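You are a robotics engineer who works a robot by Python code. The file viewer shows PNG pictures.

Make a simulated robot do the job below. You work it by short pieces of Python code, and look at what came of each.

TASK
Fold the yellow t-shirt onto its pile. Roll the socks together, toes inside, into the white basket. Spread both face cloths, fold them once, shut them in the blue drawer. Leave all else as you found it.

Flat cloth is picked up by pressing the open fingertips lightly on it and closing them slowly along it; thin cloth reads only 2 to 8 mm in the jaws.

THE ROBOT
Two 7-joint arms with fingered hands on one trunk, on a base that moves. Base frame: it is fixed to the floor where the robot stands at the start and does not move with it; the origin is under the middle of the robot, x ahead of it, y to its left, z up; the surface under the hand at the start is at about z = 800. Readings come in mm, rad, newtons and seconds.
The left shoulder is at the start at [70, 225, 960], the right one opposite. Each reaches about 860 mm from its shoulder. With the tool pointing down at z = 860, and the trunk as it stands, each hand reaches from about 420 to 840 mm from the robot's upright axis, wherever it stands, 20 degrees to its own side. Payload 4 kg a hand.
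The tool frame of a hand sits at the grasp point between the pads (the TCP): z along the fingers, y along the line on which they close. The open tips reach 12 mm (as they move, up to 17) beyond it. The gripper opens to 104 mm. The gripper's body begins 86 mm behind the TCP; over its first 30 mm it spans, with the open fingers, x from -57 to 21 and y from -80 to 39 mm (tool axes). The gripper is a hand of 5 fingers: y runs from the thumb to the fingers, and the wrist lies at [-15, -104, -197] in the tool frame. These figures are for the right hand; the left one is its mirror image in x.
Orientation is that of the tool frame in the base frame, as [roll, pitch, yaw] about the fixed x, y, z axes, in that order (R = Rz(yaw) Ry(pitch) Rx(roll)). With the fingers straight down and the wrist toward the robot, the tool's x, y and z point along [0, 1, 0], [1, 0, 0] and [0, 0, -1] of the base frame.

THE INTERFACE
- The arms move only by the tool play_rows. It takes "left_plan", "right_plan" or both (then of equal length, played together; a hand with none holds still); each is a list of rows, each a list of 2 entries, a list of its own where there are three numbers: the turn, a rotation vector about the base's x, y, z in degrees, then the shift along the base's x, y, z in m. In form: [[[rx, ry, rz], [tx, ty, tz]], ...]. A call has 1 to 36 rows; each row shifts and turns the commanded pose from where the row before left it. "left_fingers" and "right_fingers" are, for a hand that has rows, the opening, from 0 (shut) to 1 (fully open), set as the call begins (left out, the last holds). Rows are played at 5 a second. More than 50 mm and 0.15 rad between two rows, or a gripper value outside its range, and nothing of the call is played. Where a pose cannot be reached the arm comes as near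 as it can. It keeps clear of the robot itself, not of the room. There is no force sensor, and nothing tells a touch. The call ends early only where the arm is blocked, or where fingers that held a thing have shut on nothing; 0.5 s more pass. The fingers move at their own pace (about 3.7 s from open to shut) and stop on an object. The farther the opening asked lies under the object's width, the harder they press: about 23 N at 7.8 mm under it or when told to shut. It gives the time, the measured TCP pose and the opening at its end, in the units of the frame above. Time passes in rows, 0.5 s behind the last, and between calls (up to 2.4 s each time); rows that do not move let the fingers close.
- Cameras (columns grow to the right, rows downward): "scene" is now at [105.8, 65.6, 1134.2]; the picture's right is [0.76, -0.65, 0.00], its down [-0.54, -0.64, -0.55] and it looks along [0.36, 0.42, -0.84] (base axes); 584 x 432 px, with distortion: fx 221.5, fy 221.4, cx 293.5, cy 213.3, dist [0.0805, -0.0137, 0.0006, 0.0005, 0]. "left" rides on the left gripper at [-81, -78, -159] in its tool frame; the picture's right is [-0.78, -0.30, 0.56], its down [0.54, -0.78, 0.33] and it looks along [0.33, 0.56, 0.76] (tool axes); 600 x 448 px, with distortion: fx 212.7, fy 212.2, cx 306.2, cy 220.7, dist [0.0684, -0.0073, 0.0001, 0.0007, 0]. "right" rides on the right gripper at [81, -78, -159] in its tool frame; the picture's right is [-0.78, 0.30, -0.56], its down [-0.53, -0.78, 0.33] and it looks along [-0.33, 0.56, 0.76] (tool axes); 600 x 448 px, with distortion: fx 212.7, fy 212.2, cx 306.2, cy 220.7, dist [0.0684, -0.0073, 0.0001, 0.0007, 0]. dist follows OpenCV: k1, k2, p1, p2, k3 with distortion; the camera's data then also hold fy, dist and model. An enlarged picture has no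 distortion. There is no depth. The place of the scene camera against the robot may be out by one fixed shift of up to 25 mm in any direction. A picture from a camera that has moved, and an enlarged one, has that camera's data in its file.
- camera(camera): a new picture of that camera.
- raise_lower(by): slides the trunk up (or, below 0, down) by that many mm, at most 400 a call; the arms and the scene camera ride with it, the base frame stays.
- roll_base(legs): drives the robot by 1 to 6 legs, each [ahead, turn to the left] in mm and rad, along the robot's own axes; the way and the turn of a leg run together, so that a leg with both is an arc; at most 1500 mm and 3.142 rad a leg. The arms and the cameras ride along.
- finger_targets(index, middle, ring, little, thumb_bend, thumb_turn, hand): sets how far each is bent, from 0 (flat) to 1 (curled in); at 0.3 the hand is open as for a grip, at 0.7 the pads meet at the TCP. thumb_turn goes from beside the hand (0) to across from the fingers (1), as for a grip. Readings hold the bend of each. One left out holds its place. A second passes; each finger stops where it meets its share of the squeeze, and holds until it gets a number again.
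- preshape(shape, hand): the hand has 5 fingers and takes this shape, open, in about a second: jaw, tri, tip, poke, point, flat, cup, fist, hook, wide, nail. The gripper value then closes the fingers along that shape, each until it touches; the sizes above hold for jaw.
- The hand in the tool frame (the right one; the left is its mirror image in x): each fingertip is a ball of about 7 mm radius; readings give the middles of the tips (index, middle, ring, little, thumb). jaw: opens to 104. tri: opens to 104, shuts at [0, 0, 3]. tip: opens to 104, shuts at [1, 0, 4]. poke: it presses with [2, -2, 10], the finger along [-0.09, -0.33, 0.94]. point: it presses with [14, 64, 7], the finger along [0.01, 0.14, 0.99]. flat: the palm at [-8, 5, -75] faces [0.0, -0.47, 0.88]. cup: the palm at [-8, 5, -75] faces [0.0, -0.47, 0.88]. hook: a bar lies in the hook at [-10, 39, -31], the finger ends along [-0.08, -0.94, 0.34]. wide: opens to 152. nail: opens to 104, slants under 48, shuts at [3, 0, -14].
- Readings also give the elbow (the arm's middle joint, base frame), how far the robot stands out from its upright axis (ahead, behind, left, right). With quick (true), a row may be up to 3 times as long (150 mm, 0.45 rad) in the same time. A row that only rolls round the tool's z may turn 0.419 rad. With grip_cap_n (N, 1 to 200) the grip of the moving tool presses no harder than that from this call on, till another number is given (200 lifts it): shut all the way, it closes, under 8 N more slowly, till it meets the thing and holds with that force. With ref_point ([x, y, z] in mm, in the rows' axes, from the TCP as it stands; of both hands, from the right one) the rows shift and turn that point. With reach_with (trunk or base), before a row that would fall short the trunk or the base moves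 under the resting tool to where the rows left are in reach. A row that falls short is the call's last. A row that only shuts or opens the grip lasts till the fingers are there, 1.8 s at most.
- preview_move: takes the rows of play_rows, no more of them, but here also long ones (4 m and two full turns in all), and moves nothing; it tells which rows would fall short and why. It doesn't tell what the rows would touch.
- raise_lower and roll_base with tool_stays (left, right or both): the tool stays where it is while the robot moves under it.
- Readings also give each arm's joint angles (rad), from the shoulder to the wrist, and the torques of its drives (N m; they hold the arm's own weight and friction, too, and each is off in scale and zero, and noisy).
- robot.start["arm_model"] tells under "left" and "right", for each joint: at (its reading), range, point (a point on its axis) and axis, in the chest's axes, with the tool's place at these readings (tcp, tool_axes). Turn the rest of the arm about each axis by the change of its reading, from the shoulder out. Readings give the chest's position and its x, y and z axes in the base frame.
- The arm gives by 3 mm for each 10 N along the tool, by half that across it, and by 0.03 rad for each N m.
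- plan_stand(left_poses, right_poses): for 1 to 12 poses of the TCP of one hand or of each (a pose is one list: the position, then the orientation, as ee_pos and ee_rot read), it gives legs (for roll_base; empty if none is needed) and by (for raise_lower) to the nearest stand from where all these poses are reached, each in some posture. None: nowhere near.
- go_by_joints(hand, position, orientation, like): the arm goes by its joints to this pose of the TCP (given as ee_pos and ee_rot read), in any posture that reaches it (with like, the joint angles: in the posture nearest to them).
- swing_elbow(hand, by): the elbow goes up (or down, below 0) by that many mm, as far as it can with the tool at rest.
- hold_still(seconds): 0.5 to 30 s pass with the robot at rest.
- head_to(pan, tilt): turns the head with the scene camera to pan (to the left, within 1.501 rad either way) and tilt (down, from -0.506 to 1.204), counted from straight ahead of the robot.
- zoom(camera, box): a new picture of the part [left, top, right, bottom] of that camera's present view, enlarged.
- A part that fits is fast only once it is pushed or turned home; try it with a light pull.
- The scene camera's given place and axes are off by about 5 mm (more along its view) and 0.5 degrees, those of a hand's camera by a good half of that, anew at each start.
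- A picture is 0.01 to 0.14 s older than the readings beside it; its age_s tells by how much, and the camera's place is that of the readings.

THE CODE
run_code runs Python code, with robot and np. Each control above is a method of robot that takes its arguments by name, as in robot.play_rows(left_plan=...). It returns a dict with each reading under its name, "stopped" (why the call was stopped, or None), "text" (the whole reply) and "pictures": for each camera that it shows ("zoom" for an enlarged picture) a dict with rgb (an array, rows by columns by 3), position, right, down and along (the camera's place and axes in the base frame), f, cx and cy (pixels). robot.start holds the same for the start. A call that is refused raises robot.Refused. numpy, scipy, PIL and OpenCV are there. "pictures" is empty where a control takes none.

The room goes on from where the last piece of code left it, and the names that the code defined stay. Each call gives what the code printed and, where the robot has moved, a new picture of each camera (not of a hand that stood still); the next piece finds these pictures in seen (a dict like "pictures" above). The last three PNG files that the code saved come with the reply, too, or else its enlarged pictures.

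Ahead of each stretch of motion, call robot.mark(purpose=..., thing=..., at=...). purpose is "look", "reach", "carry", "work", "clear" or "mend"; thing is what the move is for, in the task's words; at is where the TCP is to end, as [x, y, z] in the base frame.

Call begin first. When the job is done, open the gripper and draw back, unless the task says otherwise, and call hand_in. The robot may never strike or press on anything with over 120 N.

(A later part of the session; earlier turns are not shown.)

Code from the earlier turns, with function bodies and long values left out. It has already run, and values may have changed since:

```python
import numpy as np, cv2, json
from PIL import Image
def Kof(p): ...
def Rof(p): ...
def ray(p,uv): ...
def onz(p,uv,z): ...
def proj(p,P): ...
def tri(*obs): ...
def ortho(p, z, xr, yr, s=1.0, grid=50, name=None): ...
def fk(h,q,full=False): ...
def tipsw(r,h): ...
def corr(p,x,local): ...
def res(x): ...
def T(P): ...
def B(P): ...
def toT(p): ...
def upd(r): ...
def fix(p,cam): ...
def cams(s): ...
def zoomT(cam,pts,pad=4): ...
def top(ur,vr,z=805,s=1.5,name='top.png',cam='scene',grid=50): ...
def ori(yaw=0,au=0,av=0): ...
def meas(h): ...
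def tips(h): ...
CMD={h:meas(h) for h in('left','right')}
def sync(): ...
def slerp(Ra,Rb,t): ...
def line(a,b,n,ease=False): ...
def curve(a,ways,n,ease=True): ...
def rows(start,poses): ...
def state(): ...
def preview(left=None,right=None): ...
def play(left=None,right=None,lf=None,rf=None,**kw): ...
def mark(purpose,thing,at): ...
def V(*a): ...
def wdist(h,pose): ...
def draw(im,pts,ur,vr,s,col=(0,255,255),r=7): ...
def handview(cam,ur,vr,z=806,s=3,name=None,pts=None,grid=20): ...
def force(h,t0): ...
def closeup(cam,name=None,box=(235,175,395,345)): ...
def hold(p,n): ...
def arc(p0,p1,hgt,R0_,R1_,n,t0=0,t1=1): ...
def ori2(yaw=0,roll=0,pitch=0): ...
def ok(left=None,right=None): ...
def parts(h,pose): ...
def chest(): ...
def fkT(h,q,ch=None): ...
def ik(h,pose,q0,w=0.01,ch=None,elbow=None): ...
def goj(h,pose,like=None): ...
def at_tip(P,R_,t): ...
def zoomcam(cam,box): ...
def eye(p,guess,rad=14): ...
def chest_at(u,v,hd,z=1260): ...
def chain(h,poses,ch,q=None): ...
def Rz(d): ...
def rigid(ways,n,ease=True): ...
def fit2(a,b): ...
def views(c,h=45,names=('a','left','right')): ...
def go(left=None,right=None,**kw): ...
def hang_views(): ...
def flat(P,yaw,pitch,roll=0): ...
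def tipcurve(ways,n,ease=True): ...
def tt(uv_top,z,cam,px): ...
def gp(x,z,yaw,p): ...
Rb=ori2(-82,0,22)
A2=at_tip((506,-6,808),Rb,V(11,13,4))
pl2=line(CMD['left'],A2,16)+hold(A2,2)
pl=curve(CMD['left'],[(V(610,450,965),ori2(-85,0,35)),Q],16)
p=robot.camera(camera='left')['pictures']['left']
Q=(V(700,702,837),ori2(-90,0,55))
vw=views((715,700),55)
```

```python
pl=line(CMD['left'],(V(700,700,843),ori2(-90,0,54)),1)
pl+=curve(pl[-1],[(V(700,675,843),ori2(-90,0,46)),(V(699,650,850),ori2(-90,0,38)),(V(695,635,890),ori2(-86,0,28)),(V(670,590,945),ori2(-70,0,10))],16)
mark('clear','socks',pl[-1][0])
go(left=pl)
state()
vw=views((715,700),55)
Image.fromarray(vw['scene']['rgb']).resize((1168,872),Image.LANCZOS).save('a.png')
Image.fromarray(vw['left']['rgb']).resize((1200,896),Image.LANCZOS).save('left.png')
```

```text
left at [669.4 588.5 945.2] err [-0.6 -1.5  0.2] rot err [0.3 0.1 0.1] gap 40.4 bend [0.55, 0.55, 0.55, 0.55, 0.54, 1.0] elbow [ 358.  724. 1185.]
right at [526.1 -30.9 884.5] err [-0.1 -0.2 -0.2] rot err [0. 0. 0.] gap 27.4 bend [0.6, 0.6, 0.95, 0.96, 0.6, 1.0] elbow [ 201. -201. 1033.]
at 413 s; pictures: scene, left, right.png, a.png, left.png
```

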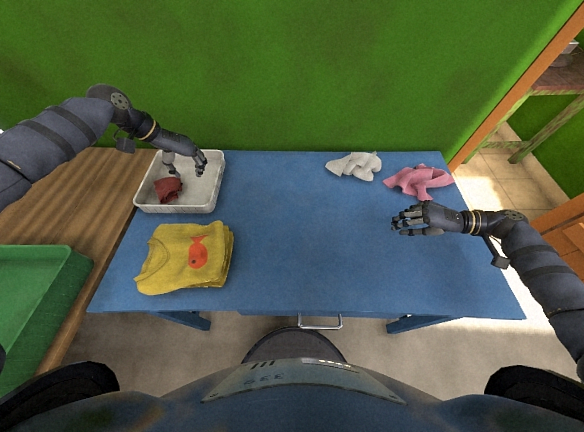

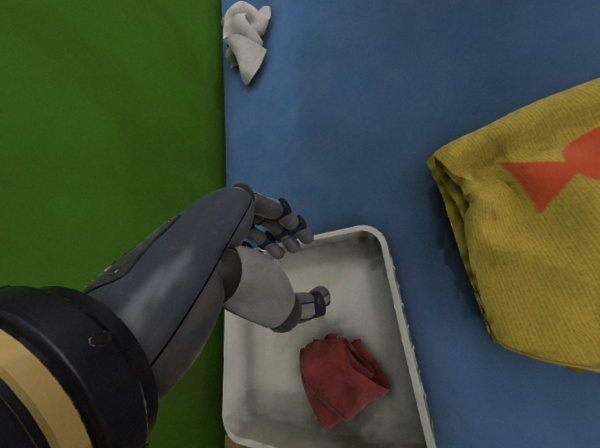

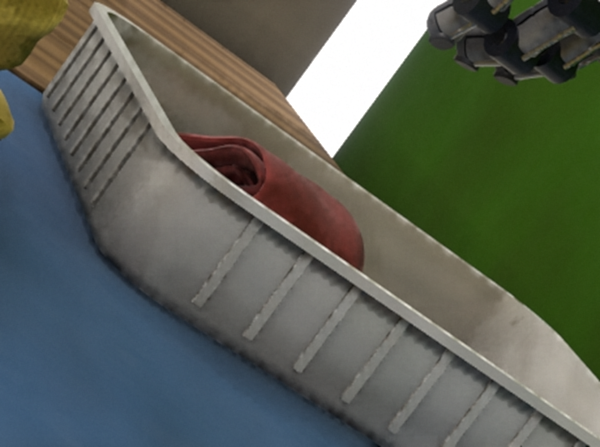

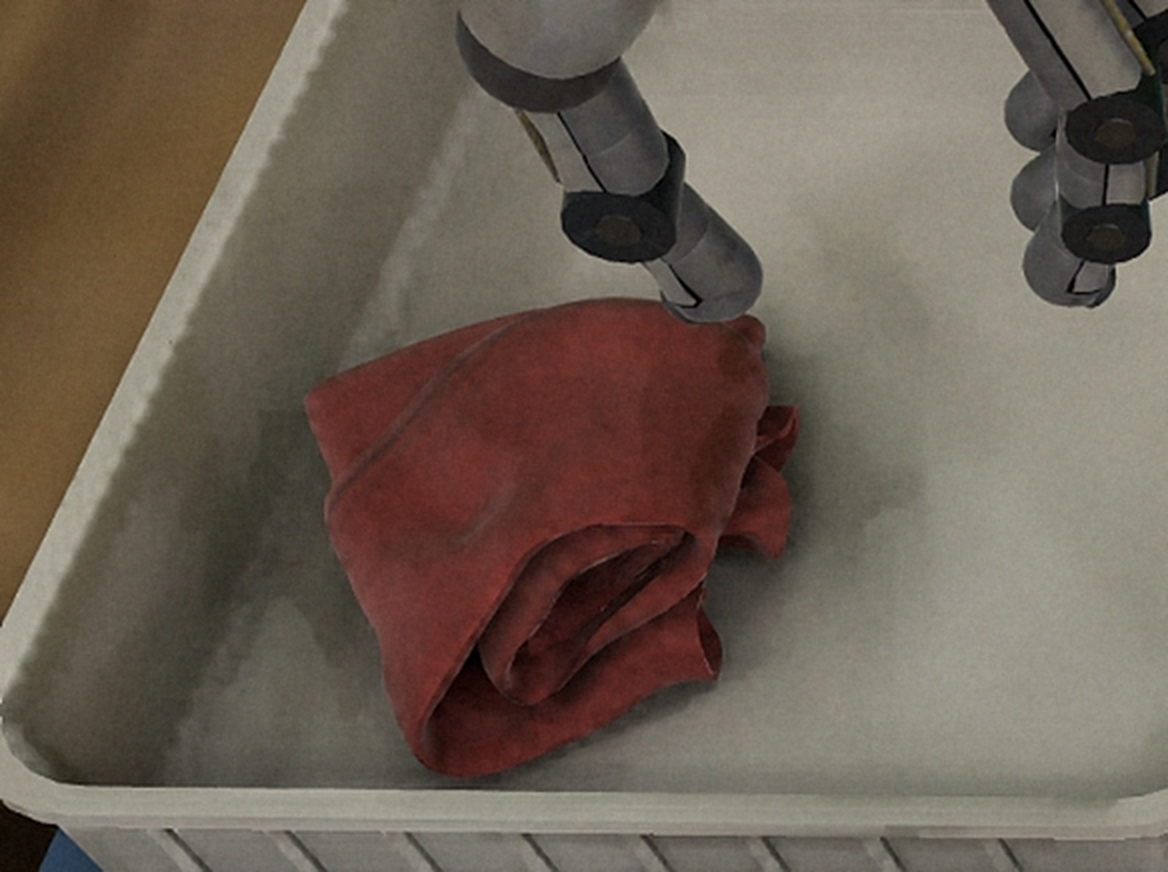

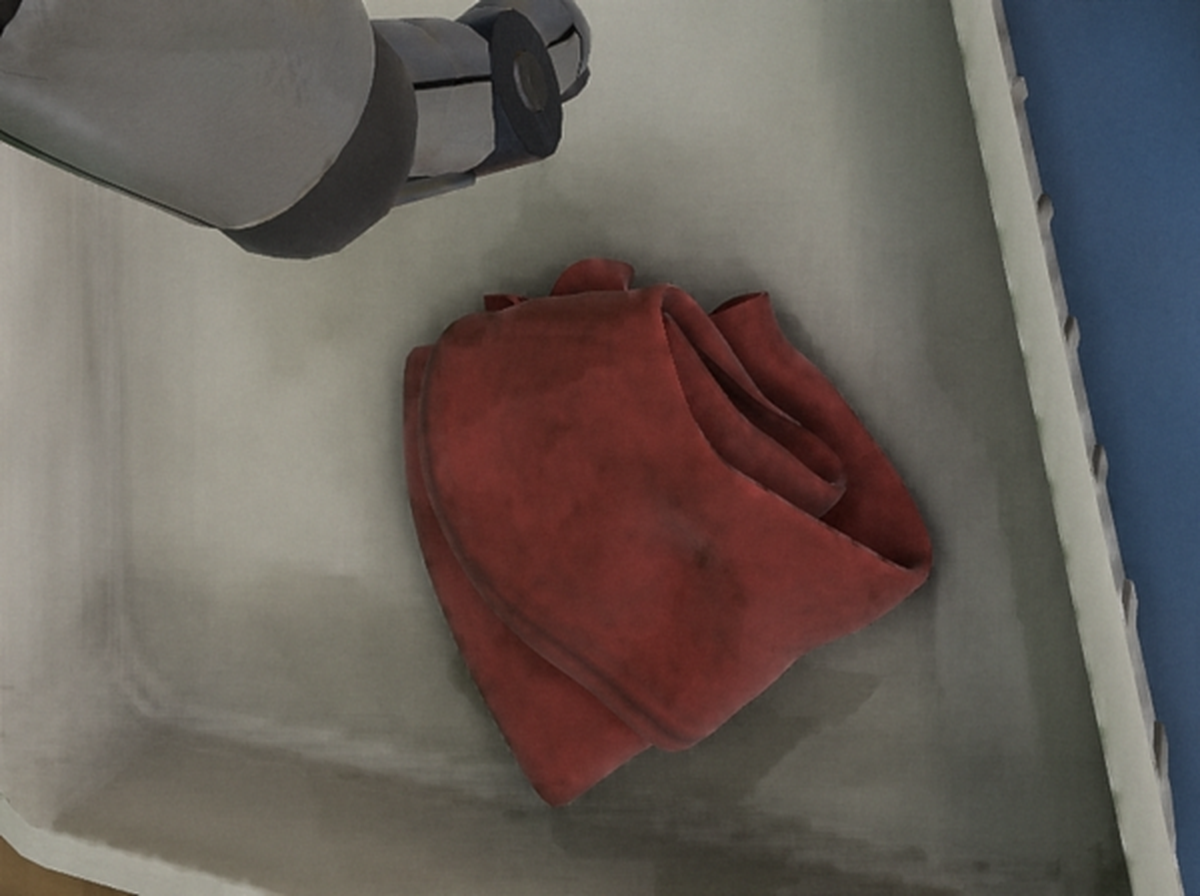

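```python
pw=zoomT('scene',[V(u,v,z) for u in(760,945) for v in(-60,165) for z in(800,850)]);Image.fromarray(pw['rgb']).resize((1168,int(1168*pw['rgb'].shape[0]/pw['rgb'].shape[1])),Image.LANCZOS).save('a.png')
pp=zoomT('scene',[V(u,v,z) for u in(660,910) for v in(-310,-50) for z in(800,850)]);Image.fromarray(pp['rgb']).resize((1168,int(1168*pp['rgb'].shape[0]/pp['rgb'].shape[1])),Image.LANCZOS).save('b.png')
top((640,960),(-340,180),z=803,s=2.4,name='top.png',grid=20)
print(pw['rgb'].shape,pp['rgb'].shape)
```

```text
(436, 584, 3) (436, 584, 3)
at 413 s; pictures: a.png, b.png, top.png
```

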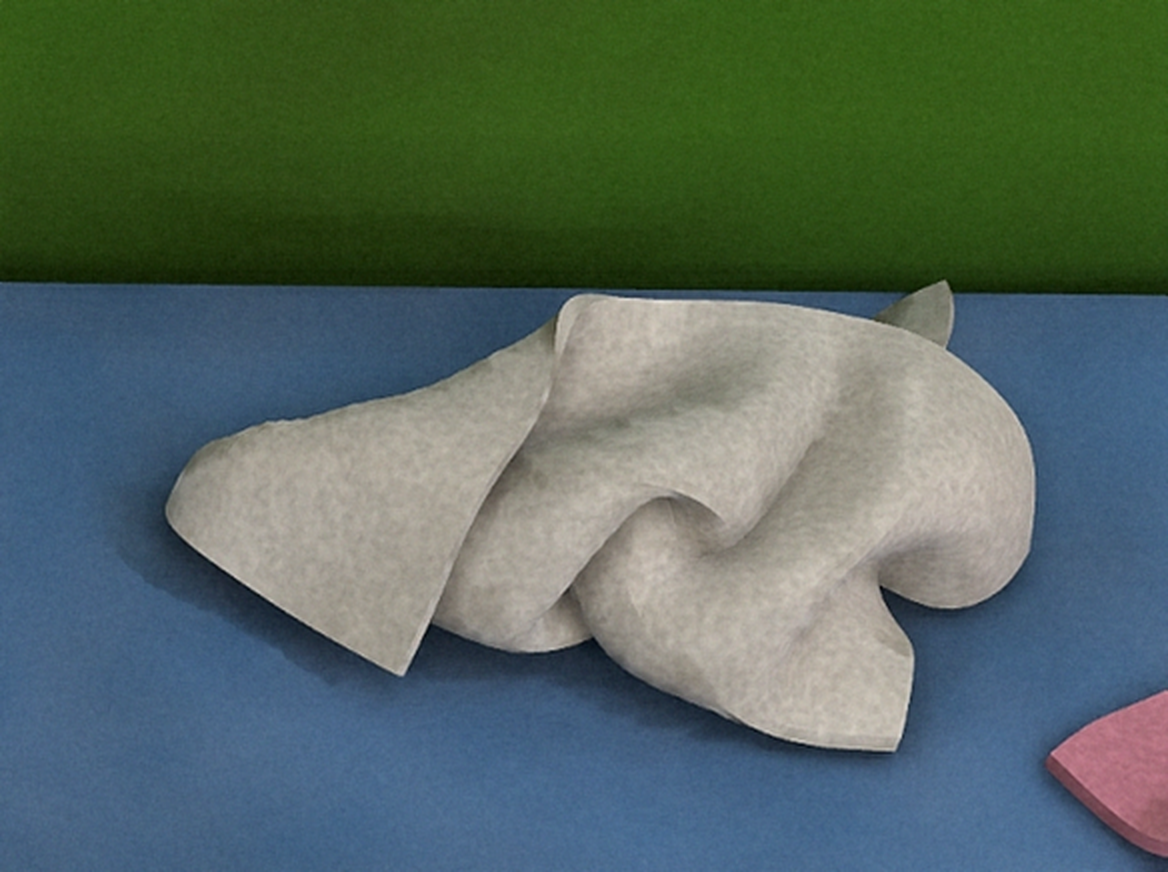

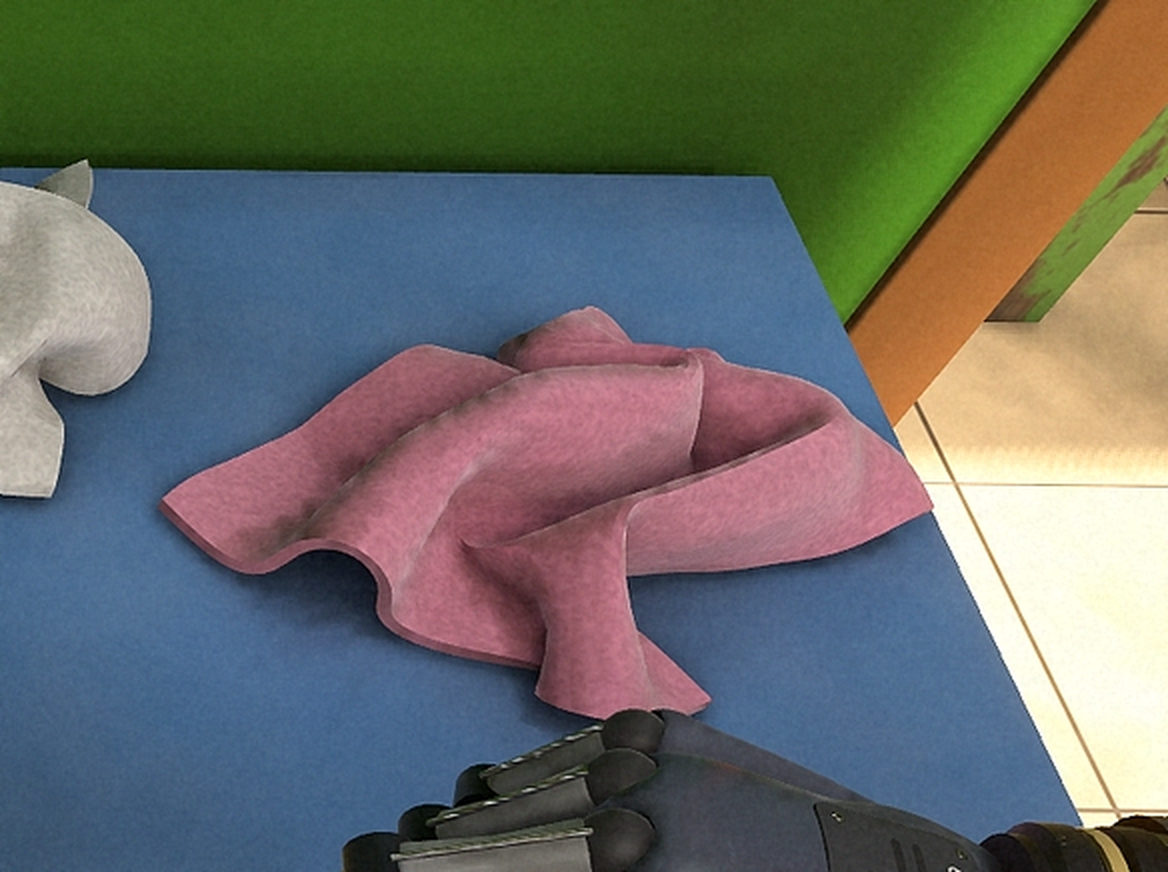

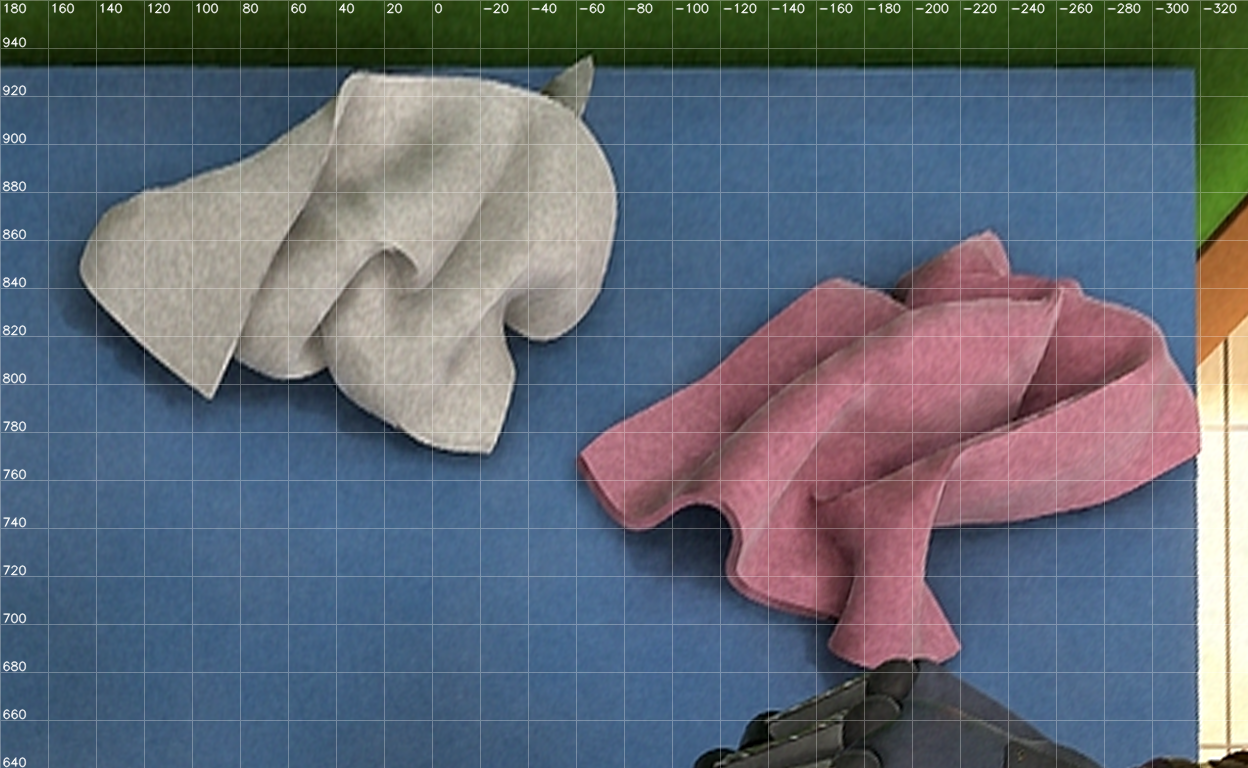

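```python
mark('reach','face cloths',V(740,230,930))
upd(robot.roll_base(legs=[[0,-0.38]]));sync();state()
upd(robot.preshape(shape='tri',hand='left'))
Ql=(V(735,190,925),ori2(-45,0,-15));Qr=(V(680,-60,925),ori2(15,0,-20))
pl=curve(CMD['left'],[Ql],12);pr=curve(CMD['right'],[(V(520,-130,925),ori2(28,0,-32)),Qr],12)
print(wdist('left',Ql),wdist('right',Qr))
go(left=pl,right=pr,lf=0.3,rf=0.3)
state()
def cviews(pts,sc=2):
    out={}
    for cam,n in(('scene','a'),('left','left'),('right','right')):
        try:
            p=zoomT(cam,pts);Image.fromarray(p['rgb']).resize((p['rgb'].shape[1]*sc,p['rgb'].shape[0]*sc),Image.LANCZOS).save(n+'.png');out[cam]=p
        except Exception as ex: print(cam,ex)
    return out
vw=cviews([V(u,v,z) for u in(760,940) for v in(-70,155) for z in(800,840)])
```

```text
left at [749.9 352.7 945.2] err [0. 0. 0.] rot err [0. 0. 0.] gap 40.2 bend [0.55, 0.55, 0.55, 0.55, 0.54, 1.0] elbow [ 508.  591. 1185.]
right at [ 390.9 -173.7  884.7] err [0. 0. 0.] rot err [0. 0. 0.] gap 27.4 bend [0.6, 0.6, 0.95, 0.96, 0.6, 1.0] elbow [  26. -214. 1033.]
423 469
left at [735.2 189.9 925.2] err [ 0.2 -0.1  0.2] rot err [ 0.2  0.  -0.2] gap 31.2 bend [0.58, 0.58, 0.95, 0.96, 0.58, 1.0] elbow [ 490.  579. 1122.]
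right at [679.8 -60.2 924.9] err [-0.2 -0.2 -0.1] rot err [-0.1 -0.1 -0. ] gap 31.5 bend [0.58, 0.58, 0.95, 0.96, 0.58, 1.0] elbow [ 219. -160. 1031.]
at 419 s; pictures: scene, right, left, a.png, left.png, right.png
```

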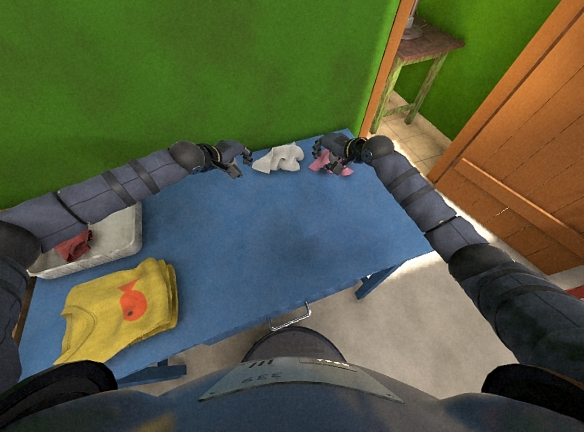

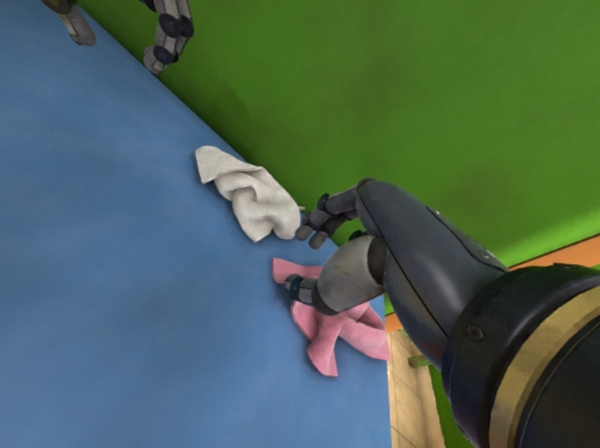

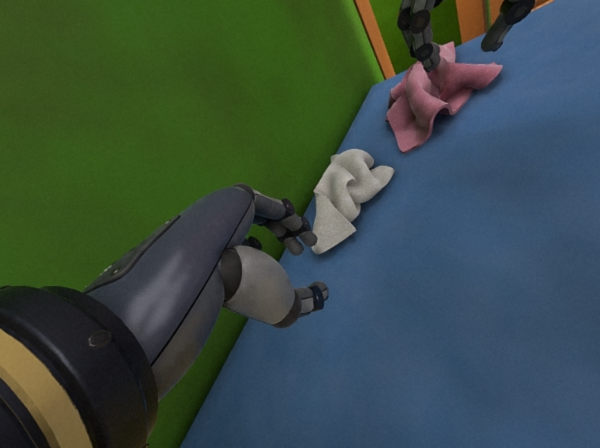

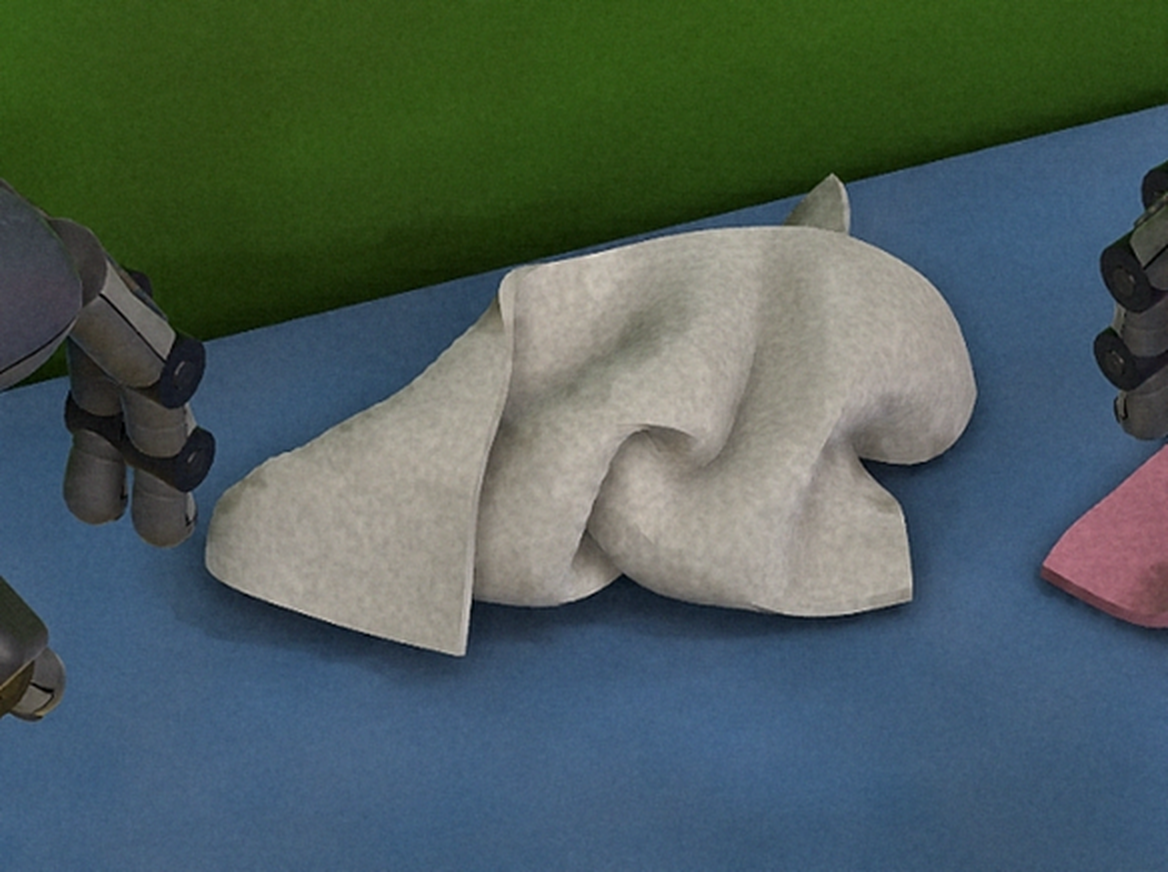

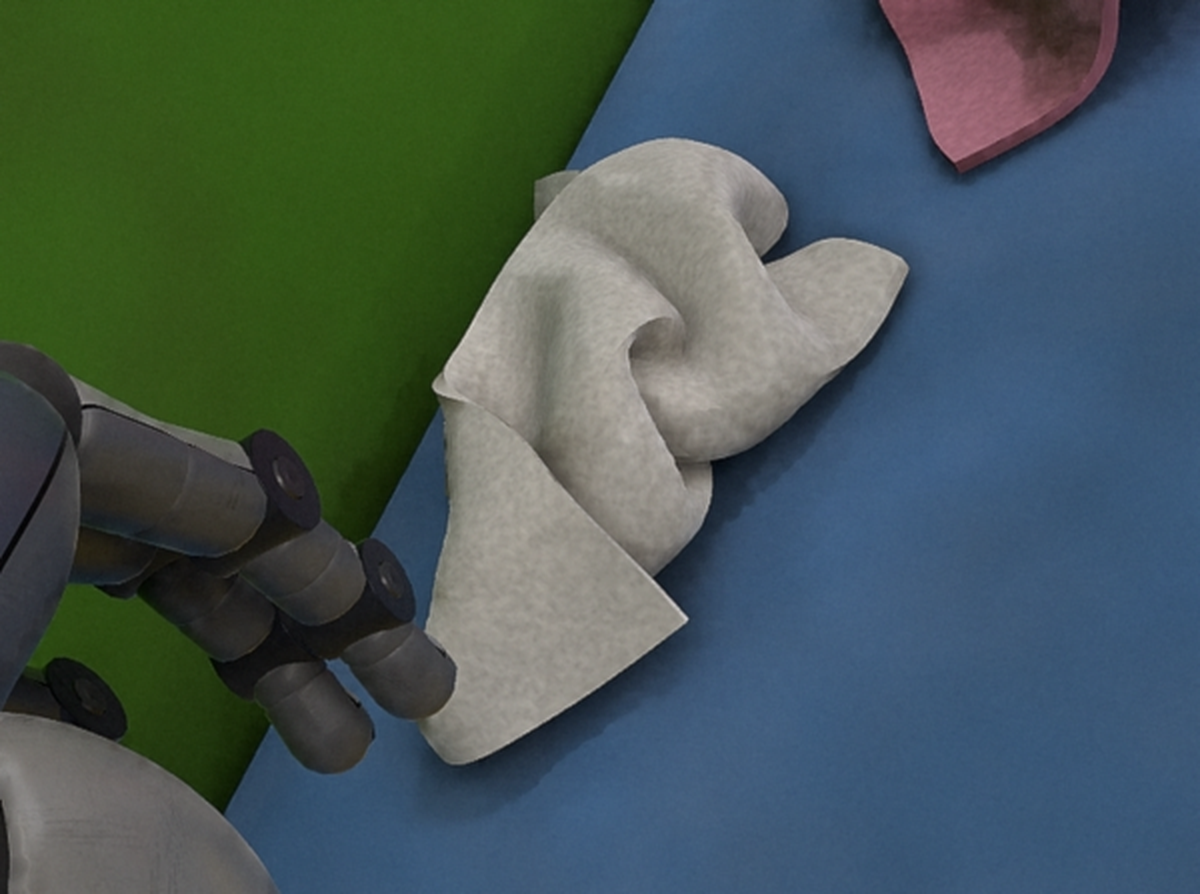

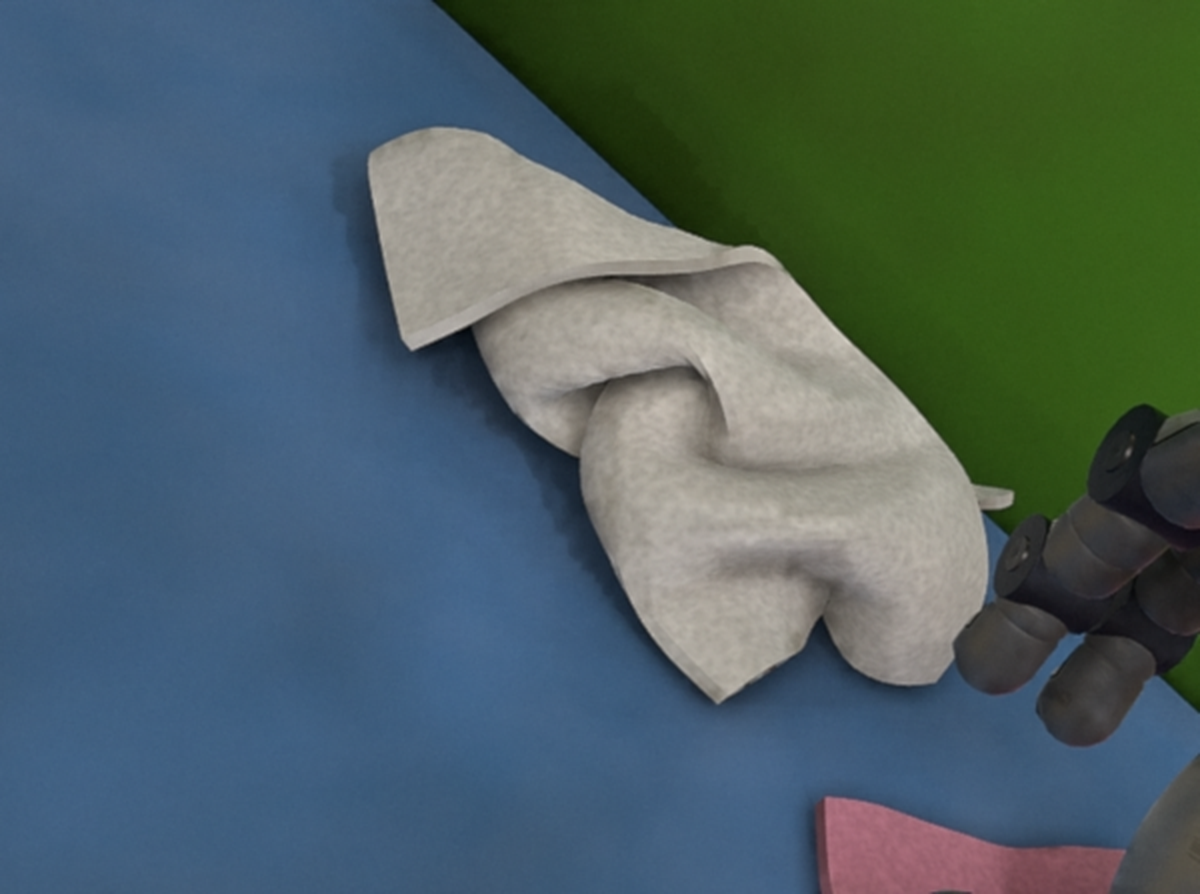

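```python
S,L,Rr=vw['scene'],vw['left'],vw['right']
h=lambda x,y:(x/2,y/2)
print('A',tri((S,h(465,655)),(L,h(688,620)),(Rr,h(412,348))))
print('B',tri((S,h(912,600)),(L,h(908,266)),(Rr,h(718,702))))
print('C',tri((S,h(835,175)),(L,h(536,181)),(Rr,h(1012,492))))
print('left fold',tri((S,h(210,565)),(L,h(458,765)),(Rr,h(369,158))))
print('back fold',tri((S,h(510,272)),(L,h(436,382)),(Rr,h(755,250))))
print('hem at bump',tri((S,h(472,598)),(L,h(652,577)),(Rr,h(472,325))))
print('pink P1',tri((S,h(1043,570)),(L,h(958,166)),(Rr,h(825,798))))
```

```text
A (array([790.6,  96.5, 809.5]), [0.9, 0.4, 1.2])
B (array([773.3, -21.5, 804.8]), [1.6, 0.6, 1.0])
C (array([902.2, -46.8, 836.5]), [1.6, 1.1, 0.6])
left fold (array([838.4, 151.4, 812.4]), [1.7, 0.6, 2.2])
back fold (array([866.3,  57.1, 859.6]), [1.7, 0.9, 2.0])
hem at bump (array([799.3,  90.5, 820.1]), [1.0, 1.0, 2.0])
pink P1 (array([771.9, -58.4, 804.5]), [1.9, 0.1, 1.8])
at 419 s; pictures: none, as the robot has not moved
```

```python
Ra=ori2(-12,0,-25)
A1=at_tip((783,111,807.5),Ra,V(0,-22.6,3));A2=at_tip((797,108,807),Ra,V(0,-8,3))
mark('reach','face cloths',A1[0])
pl=curve(CMD['left'],[(A1[0]+V(-12,8,40),Ra),A1],10)
pr=curve(CMD['right'],[(V(610,-110,935),ori2(15,0,-20))],10)
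go(left=pl,right=pr,grip_cap_n=20)
print(tips('left').round())
mark('work','face cloths',A2[0])
go(left=line(A1,A2,6)+hold(A2,1),lf=0)
state()
Q=(A2[0]+V(-25,10,50),ori2(-12,0,-20))
go(left=line(A2,Q,5,True))
state()
vw=cviews([V(u,v,z) for u in(740,900) for v in(0,170) for z in(800,870)],1)
```

```text
[[821.  93. 827.]
 [825. 110. 827.]
 [777. 137. 869.]
 [776. 150. 874.]
 [783. 111. 809.]]
left at [801.9 105.1 816.4] err [-0.9 -1.6  3.3] rot err [-0.2  0.3 -0.4] gap 0.0 bend [0.68, 0.72, 0.95, 0.96, 0.7, 1.0] elbow [ 457.  402. 1032.]
right at [ 608.9 -110.2  935.7] err [-1.1 -0.2  0.7] rot err [-0.1 -0.2  0. ] gap 31.5 bend [0.58, 0.58, 0.95, 0.96, 0.58, 1.0] elbow [ 148. -204. 1036.]
left at [776.9 116.1 863.3] err [-0.9 -0.6  0.2] rot err [ 0.2  0.2 -0.2] gap 0.0 bend [0.7, 0.73, 1.0, 1.0, 0.74, 1.0] elbow [ 468.  436. 1040.]
right at [ 609.9 -110.5  935. ] err [-0.1 -0.5  0. ] rot err [-0.1 -0.1  0. ] gap 31.5 bend [0.58, 0.58, 0.95, 0.96, 0.58, 1.0] elbow [ 148. -204. 1036.]
at 425 s; pictures: scene, right, left, a.png, left.png, right.png
```

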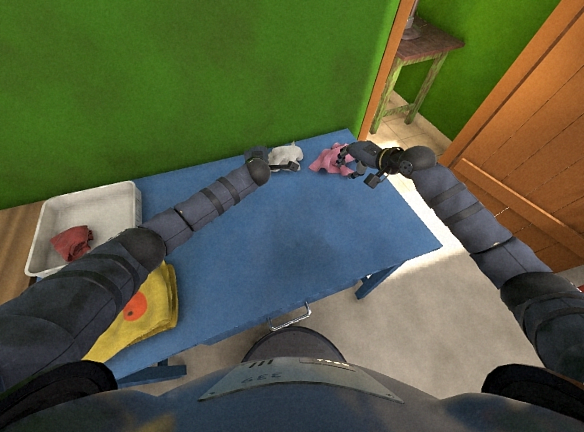

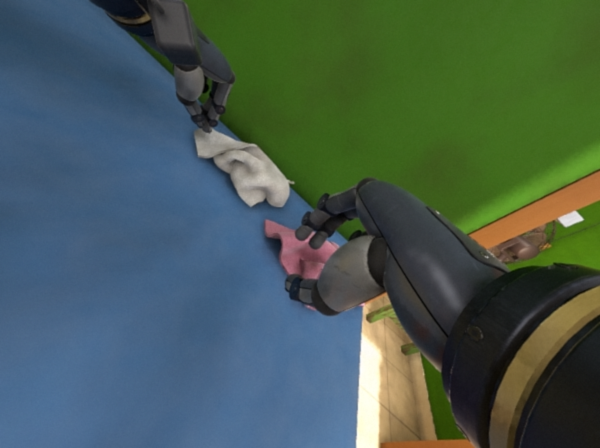

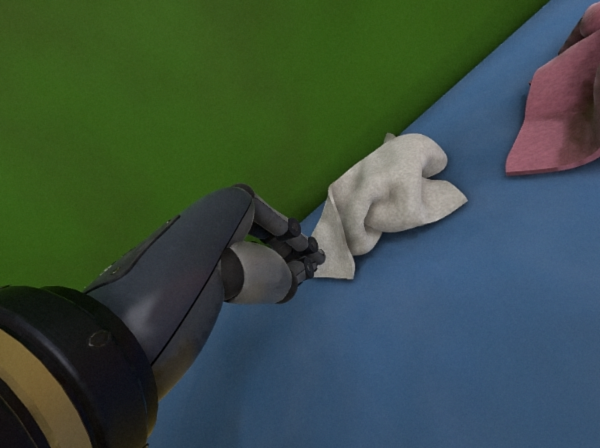

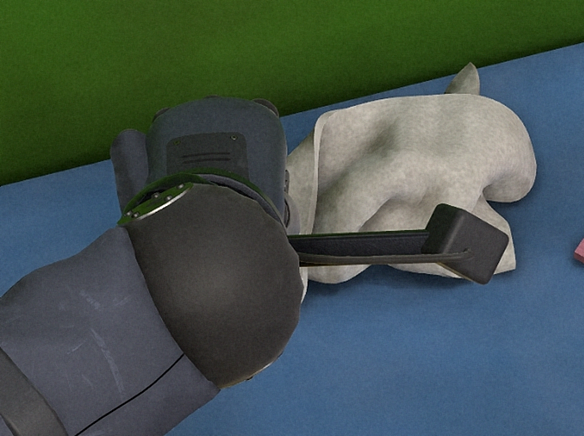

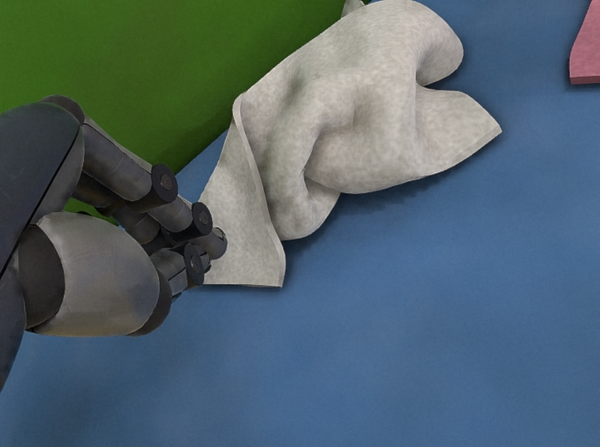

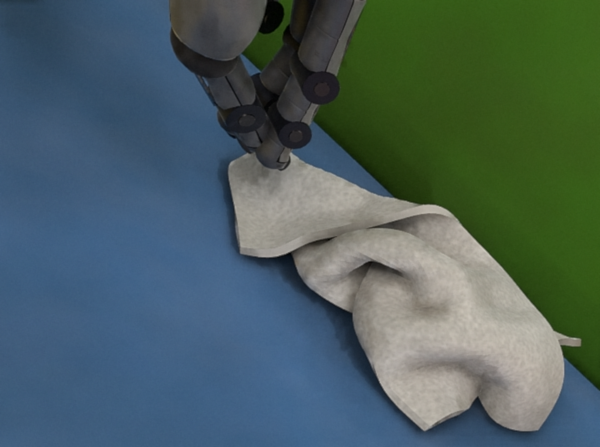

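```python
S,L,Rr=vw['scene'],vw['left'],vw['right']
print('A',tri((L,(281,286)),(Rr,(241,252))))
print('left fold',onz(Rr,(229,165),805).round())
print('hem at bump',tri((L,(279,238)),(Rr,(295,247))))
print(tips('left').round())
im=ortho(vw['right'],805,(740,900),(20,180),5,grid=20);Image.fromarray(im).save('right.png')
im=ortho(vw['left'],805,(740,900),(20,180),5,grid=20);Image.fromarray(im).save('left.png')
```

```text
A (array([778.8, 100.4, 806.2]), [0.2, 0.2])
left fold [829. 153. 805.]
hem at bump (array([791.7,  85. , 820.9]), [0.5, 0.5])
[[778. 105. 861.]
 [777. 126. 862.]
 [757. 146. 922.]
 [756. 158. 926.]
 [777. 115. 864.]]
at 425 s; pictures: right.png, left.png
```

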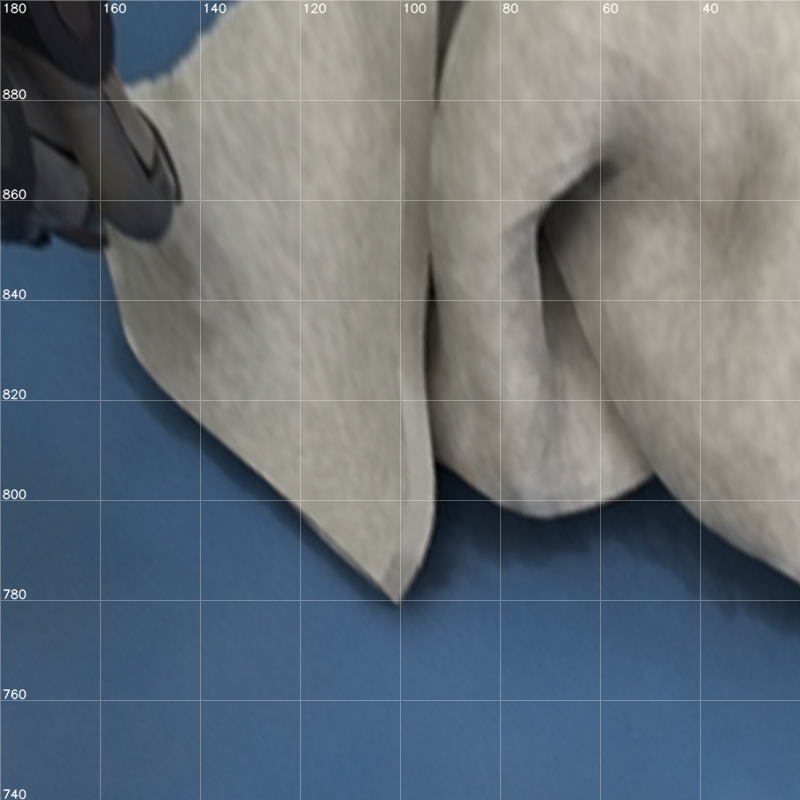

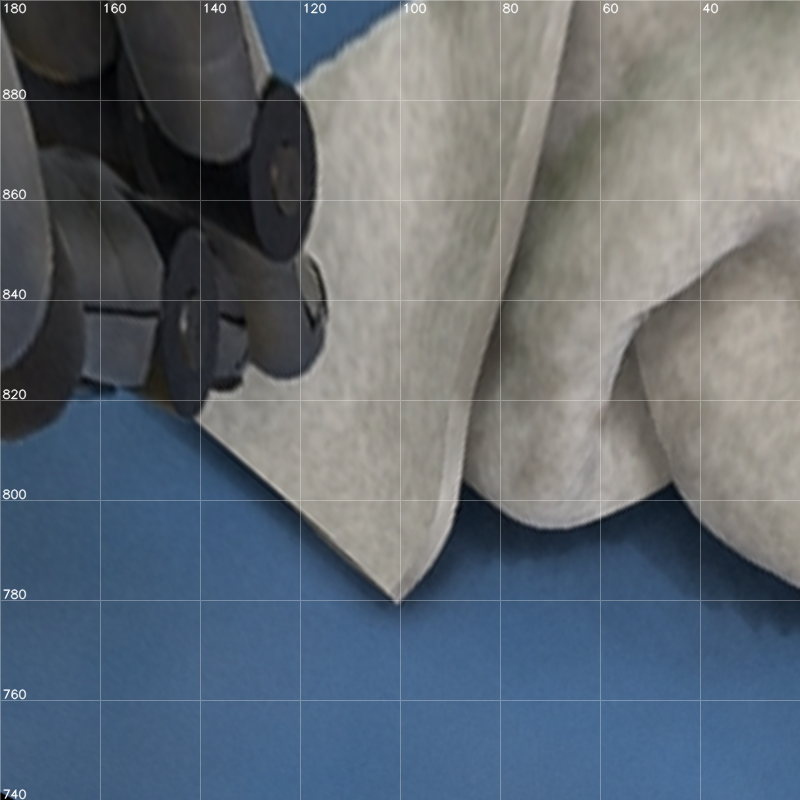

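```python
Ra=ori(25);d=V(np.cos(np.radians(25)),np.sin(np.radians(25)),0)
Bc=V(773.5,-21.5,812.5)
P=Bc+d*29+V(-1,2,0)
mark('mend','face cloths',P)
pl=curve(CMD['left'],[(V(720,200,920),ori2(-35,0,-20)),(V(640,270,950),ori2(-45,0,-25))],13)
pr=curve(CMD['right'],[(V(740,-35,900),ori2(22,0,-8)),(P+V(-4,-2,35),Ra),(P,Ra)],13)
go(left=pl,right=pr,lf=0.3,rf=0.28)
state();print(tips('right').round())
P2=P-d*8
go(right=line((P,Ra),(P2,Ra),7)+hold((P2,Ra),1),rf=0)
state()
Q=(P2+V(-25,5,50),Ra)
mark('work','face cloths',Q[0])
go(right=line((P2,Ra),Q,5,True))
state()
vw=cviews([V(u,v,z) for u in(730,900) for v in(-80,120) for z in(800,870)],1)
```

```text
['right hand would fall short: row 9, 10, 11, 12, 13 (row 9: the arm is stretched; short by 6.0 mm and 0.0 rad; no clear posture reaches the last pose from here; it does wi']
Traceback (most recent call last):
  File "code146", line 7, in <module>
    go(left=pl,right=pr,lf=0.3,rf=0.28)
    ~~^^^^^^^^^^^^^^^^^^^^^^^^^^^^^^^^^
  File "code87", line 4, in go
    if o!=['every row is in reach']: print(o);raise RuntimeError('not in reach')
                                              ^^^^^^^^^^^^^^^^^^^^^^^^^^^^^^^^^^
RuntimeError: not in reach
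at 425 s; pictures: scene
```

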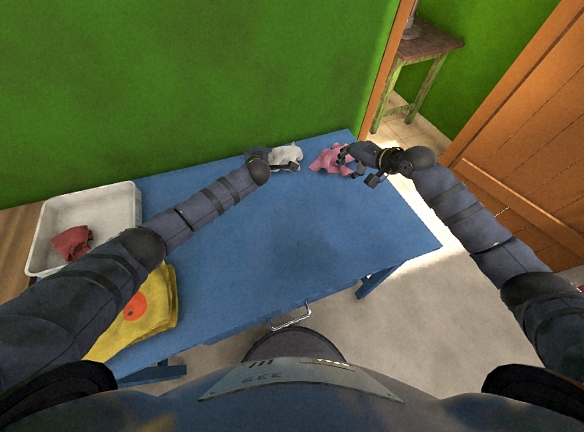

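```python
mark('mend','face cloths',P)
upd(robot.roll_base(legs=[[0,0.38]],tool_stays='right'));sync();state()
pl=curve(CMD['left'],[(V(700,370,920),ori2(-25,0,-22)),(V(640,330,950),ori2(-45,0,-25))],13)
pr=curve(CMD['right'],[(V(740,-35,900),ori2(22,0,-8)),(P+V(-4,-2,35),Ra),(P,Ra)],13)
go(left=pl,right=pr,lf=0.3,rf=0.28)
state();print(tips('right').round())
vw=cviews([V(u,v,z) for u in(750,850) for v in(-60,40) for z in(800,850)],1)
```

```text
left at [780.8 381.9 863.1] err [0. 0. 0.] rot err [0. 0. 0.] gap 1.9 bend [0.71, 0.72, 0.99, 1.0, 0.67, 1.0] elbow [ 375.  565. 1038.]
right at [ 608.5 -113.5  934.9] err [0. 0. 0.] rot err [0. 0. 0.] gap 31.5 bend [0.58, 0.58, 0.95, 0.96, 0.58, 1.0] elbow [ 155. -260. 1107.]
left at [639.7 329.7 950.4] err [-0.3 -0.3  0.4] rot err [-0. -0. -0.] gap 29.1 bend [0.57, 0.58, 0.95, 0.97, 0.59, 1.0] elbow [ 341.  712. 1125.]
right at [800.5  -7.1 818.7] err [1.7 0.2 6.2] rot err [ 0.1 -0.8 -0. ] gap 28.5 bend [0.59, 0.6, 0.95, 0.96, 0.59, 1.0] elbow [ 406.  -71. 1078.]
[[816.  10. 815.]
 [822.  -5. 815.]
 [803. -33. 873.]
 [807. -43. 880.]
 [780. -17. 816.]]
at 433 s; pictures: scene, right, left, a.png, left.png, right.png
```

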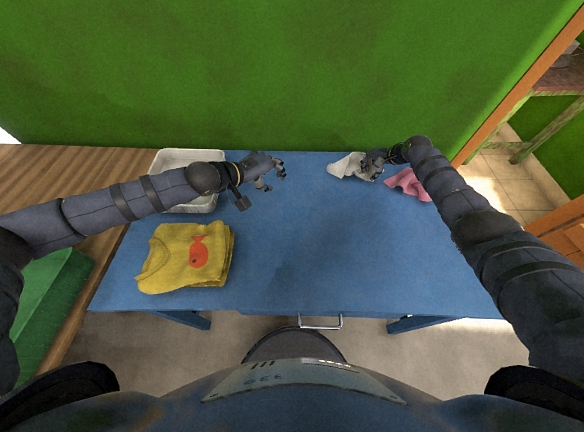

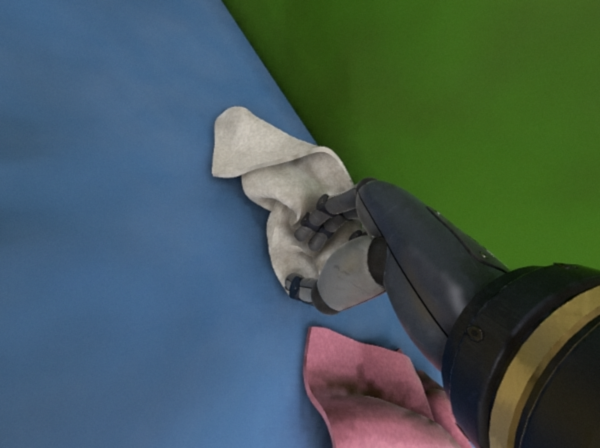

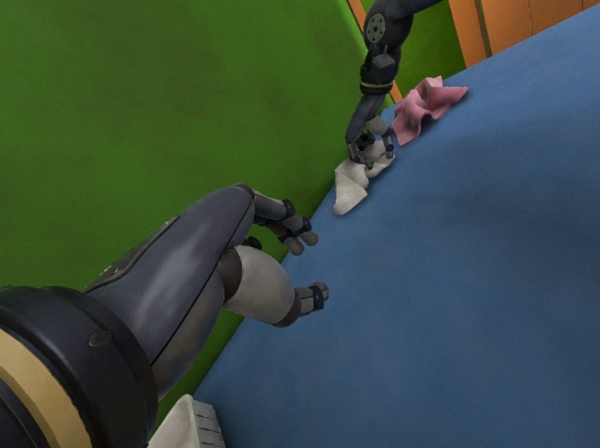

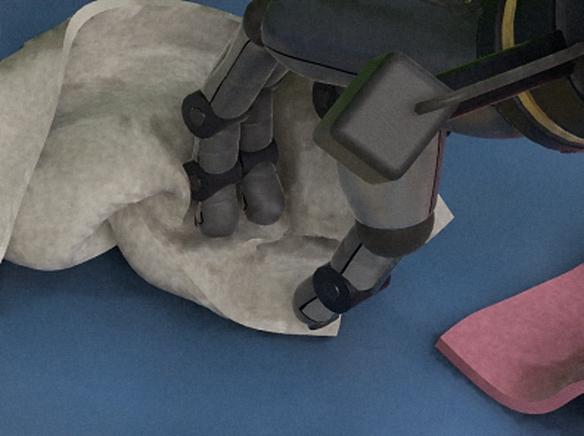

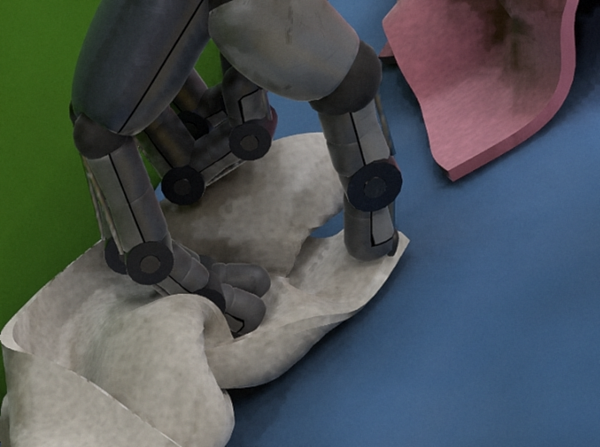

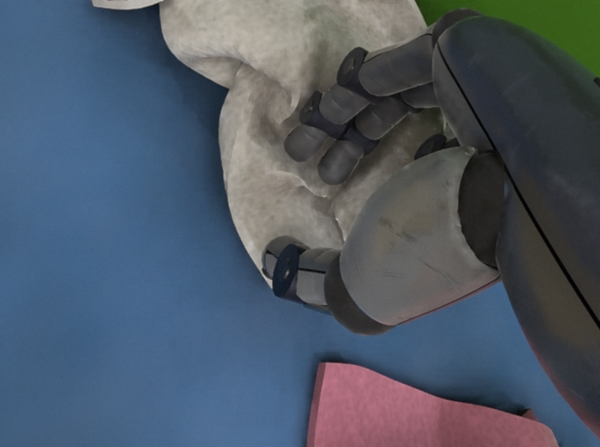

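```python
P1=P+V(0,0,4);P2=P-d*12+V(0,0,0.5)
go(right=[(P1,Ra)]+line((P1,Ra),(P2,Ra),6)+hold((P2,Ra),1),rf=0)
state()
Q=(P2+V(-30,10,70),Ra)
mark('work','face cloths',Q[0])
go(right=line((P2,Ra),Q,5,True))
state()
vw=cviews([V(u,v,z) for u in(730,900) for v in(-80,120) for z in(800,880)],1)
```

```text
left at [639.9 330.2 950.4] err [-0.1  0.2  0.4] rot err [-0.2 -0.  -0.1] gap 29.1 bend [0.57, 0.58, 0.95, 0.97, 0.59, 1.0] elbow [ 341.  712. 1125.]
right at [789.5 -10.4 817.8] err [1.6 1.9 4.8] rot err [ 0.1 -0.5  0.1] gap 0.0 bend [0.68, 0.73, 0.98, 0.99, 0.7, 1.0] elbow [ 395.  -83. 1070.]
left at [640.6 329.6 950.1] err [ 0.6 -0.4  0.1] rot err [-0.1  0.1 -0.1] gap 29.1 bend [0.57, 0.58, 0.95, 0.97, 0.59, 1.0] elbow [ 341.  713. 1126.]
right at [757.6  -2.7 883.1] err [-0.3 -0.4  0.1] rot err [-0.1 -0.2 -0. ] gap 0.0 bend [0.68, 0.73, 1.0, 1.0, 0.7, 1.0] elbow [ 366. -128. 1067.]
at 437 s; pictures: scene, right, a.png, left.png, right.png
```

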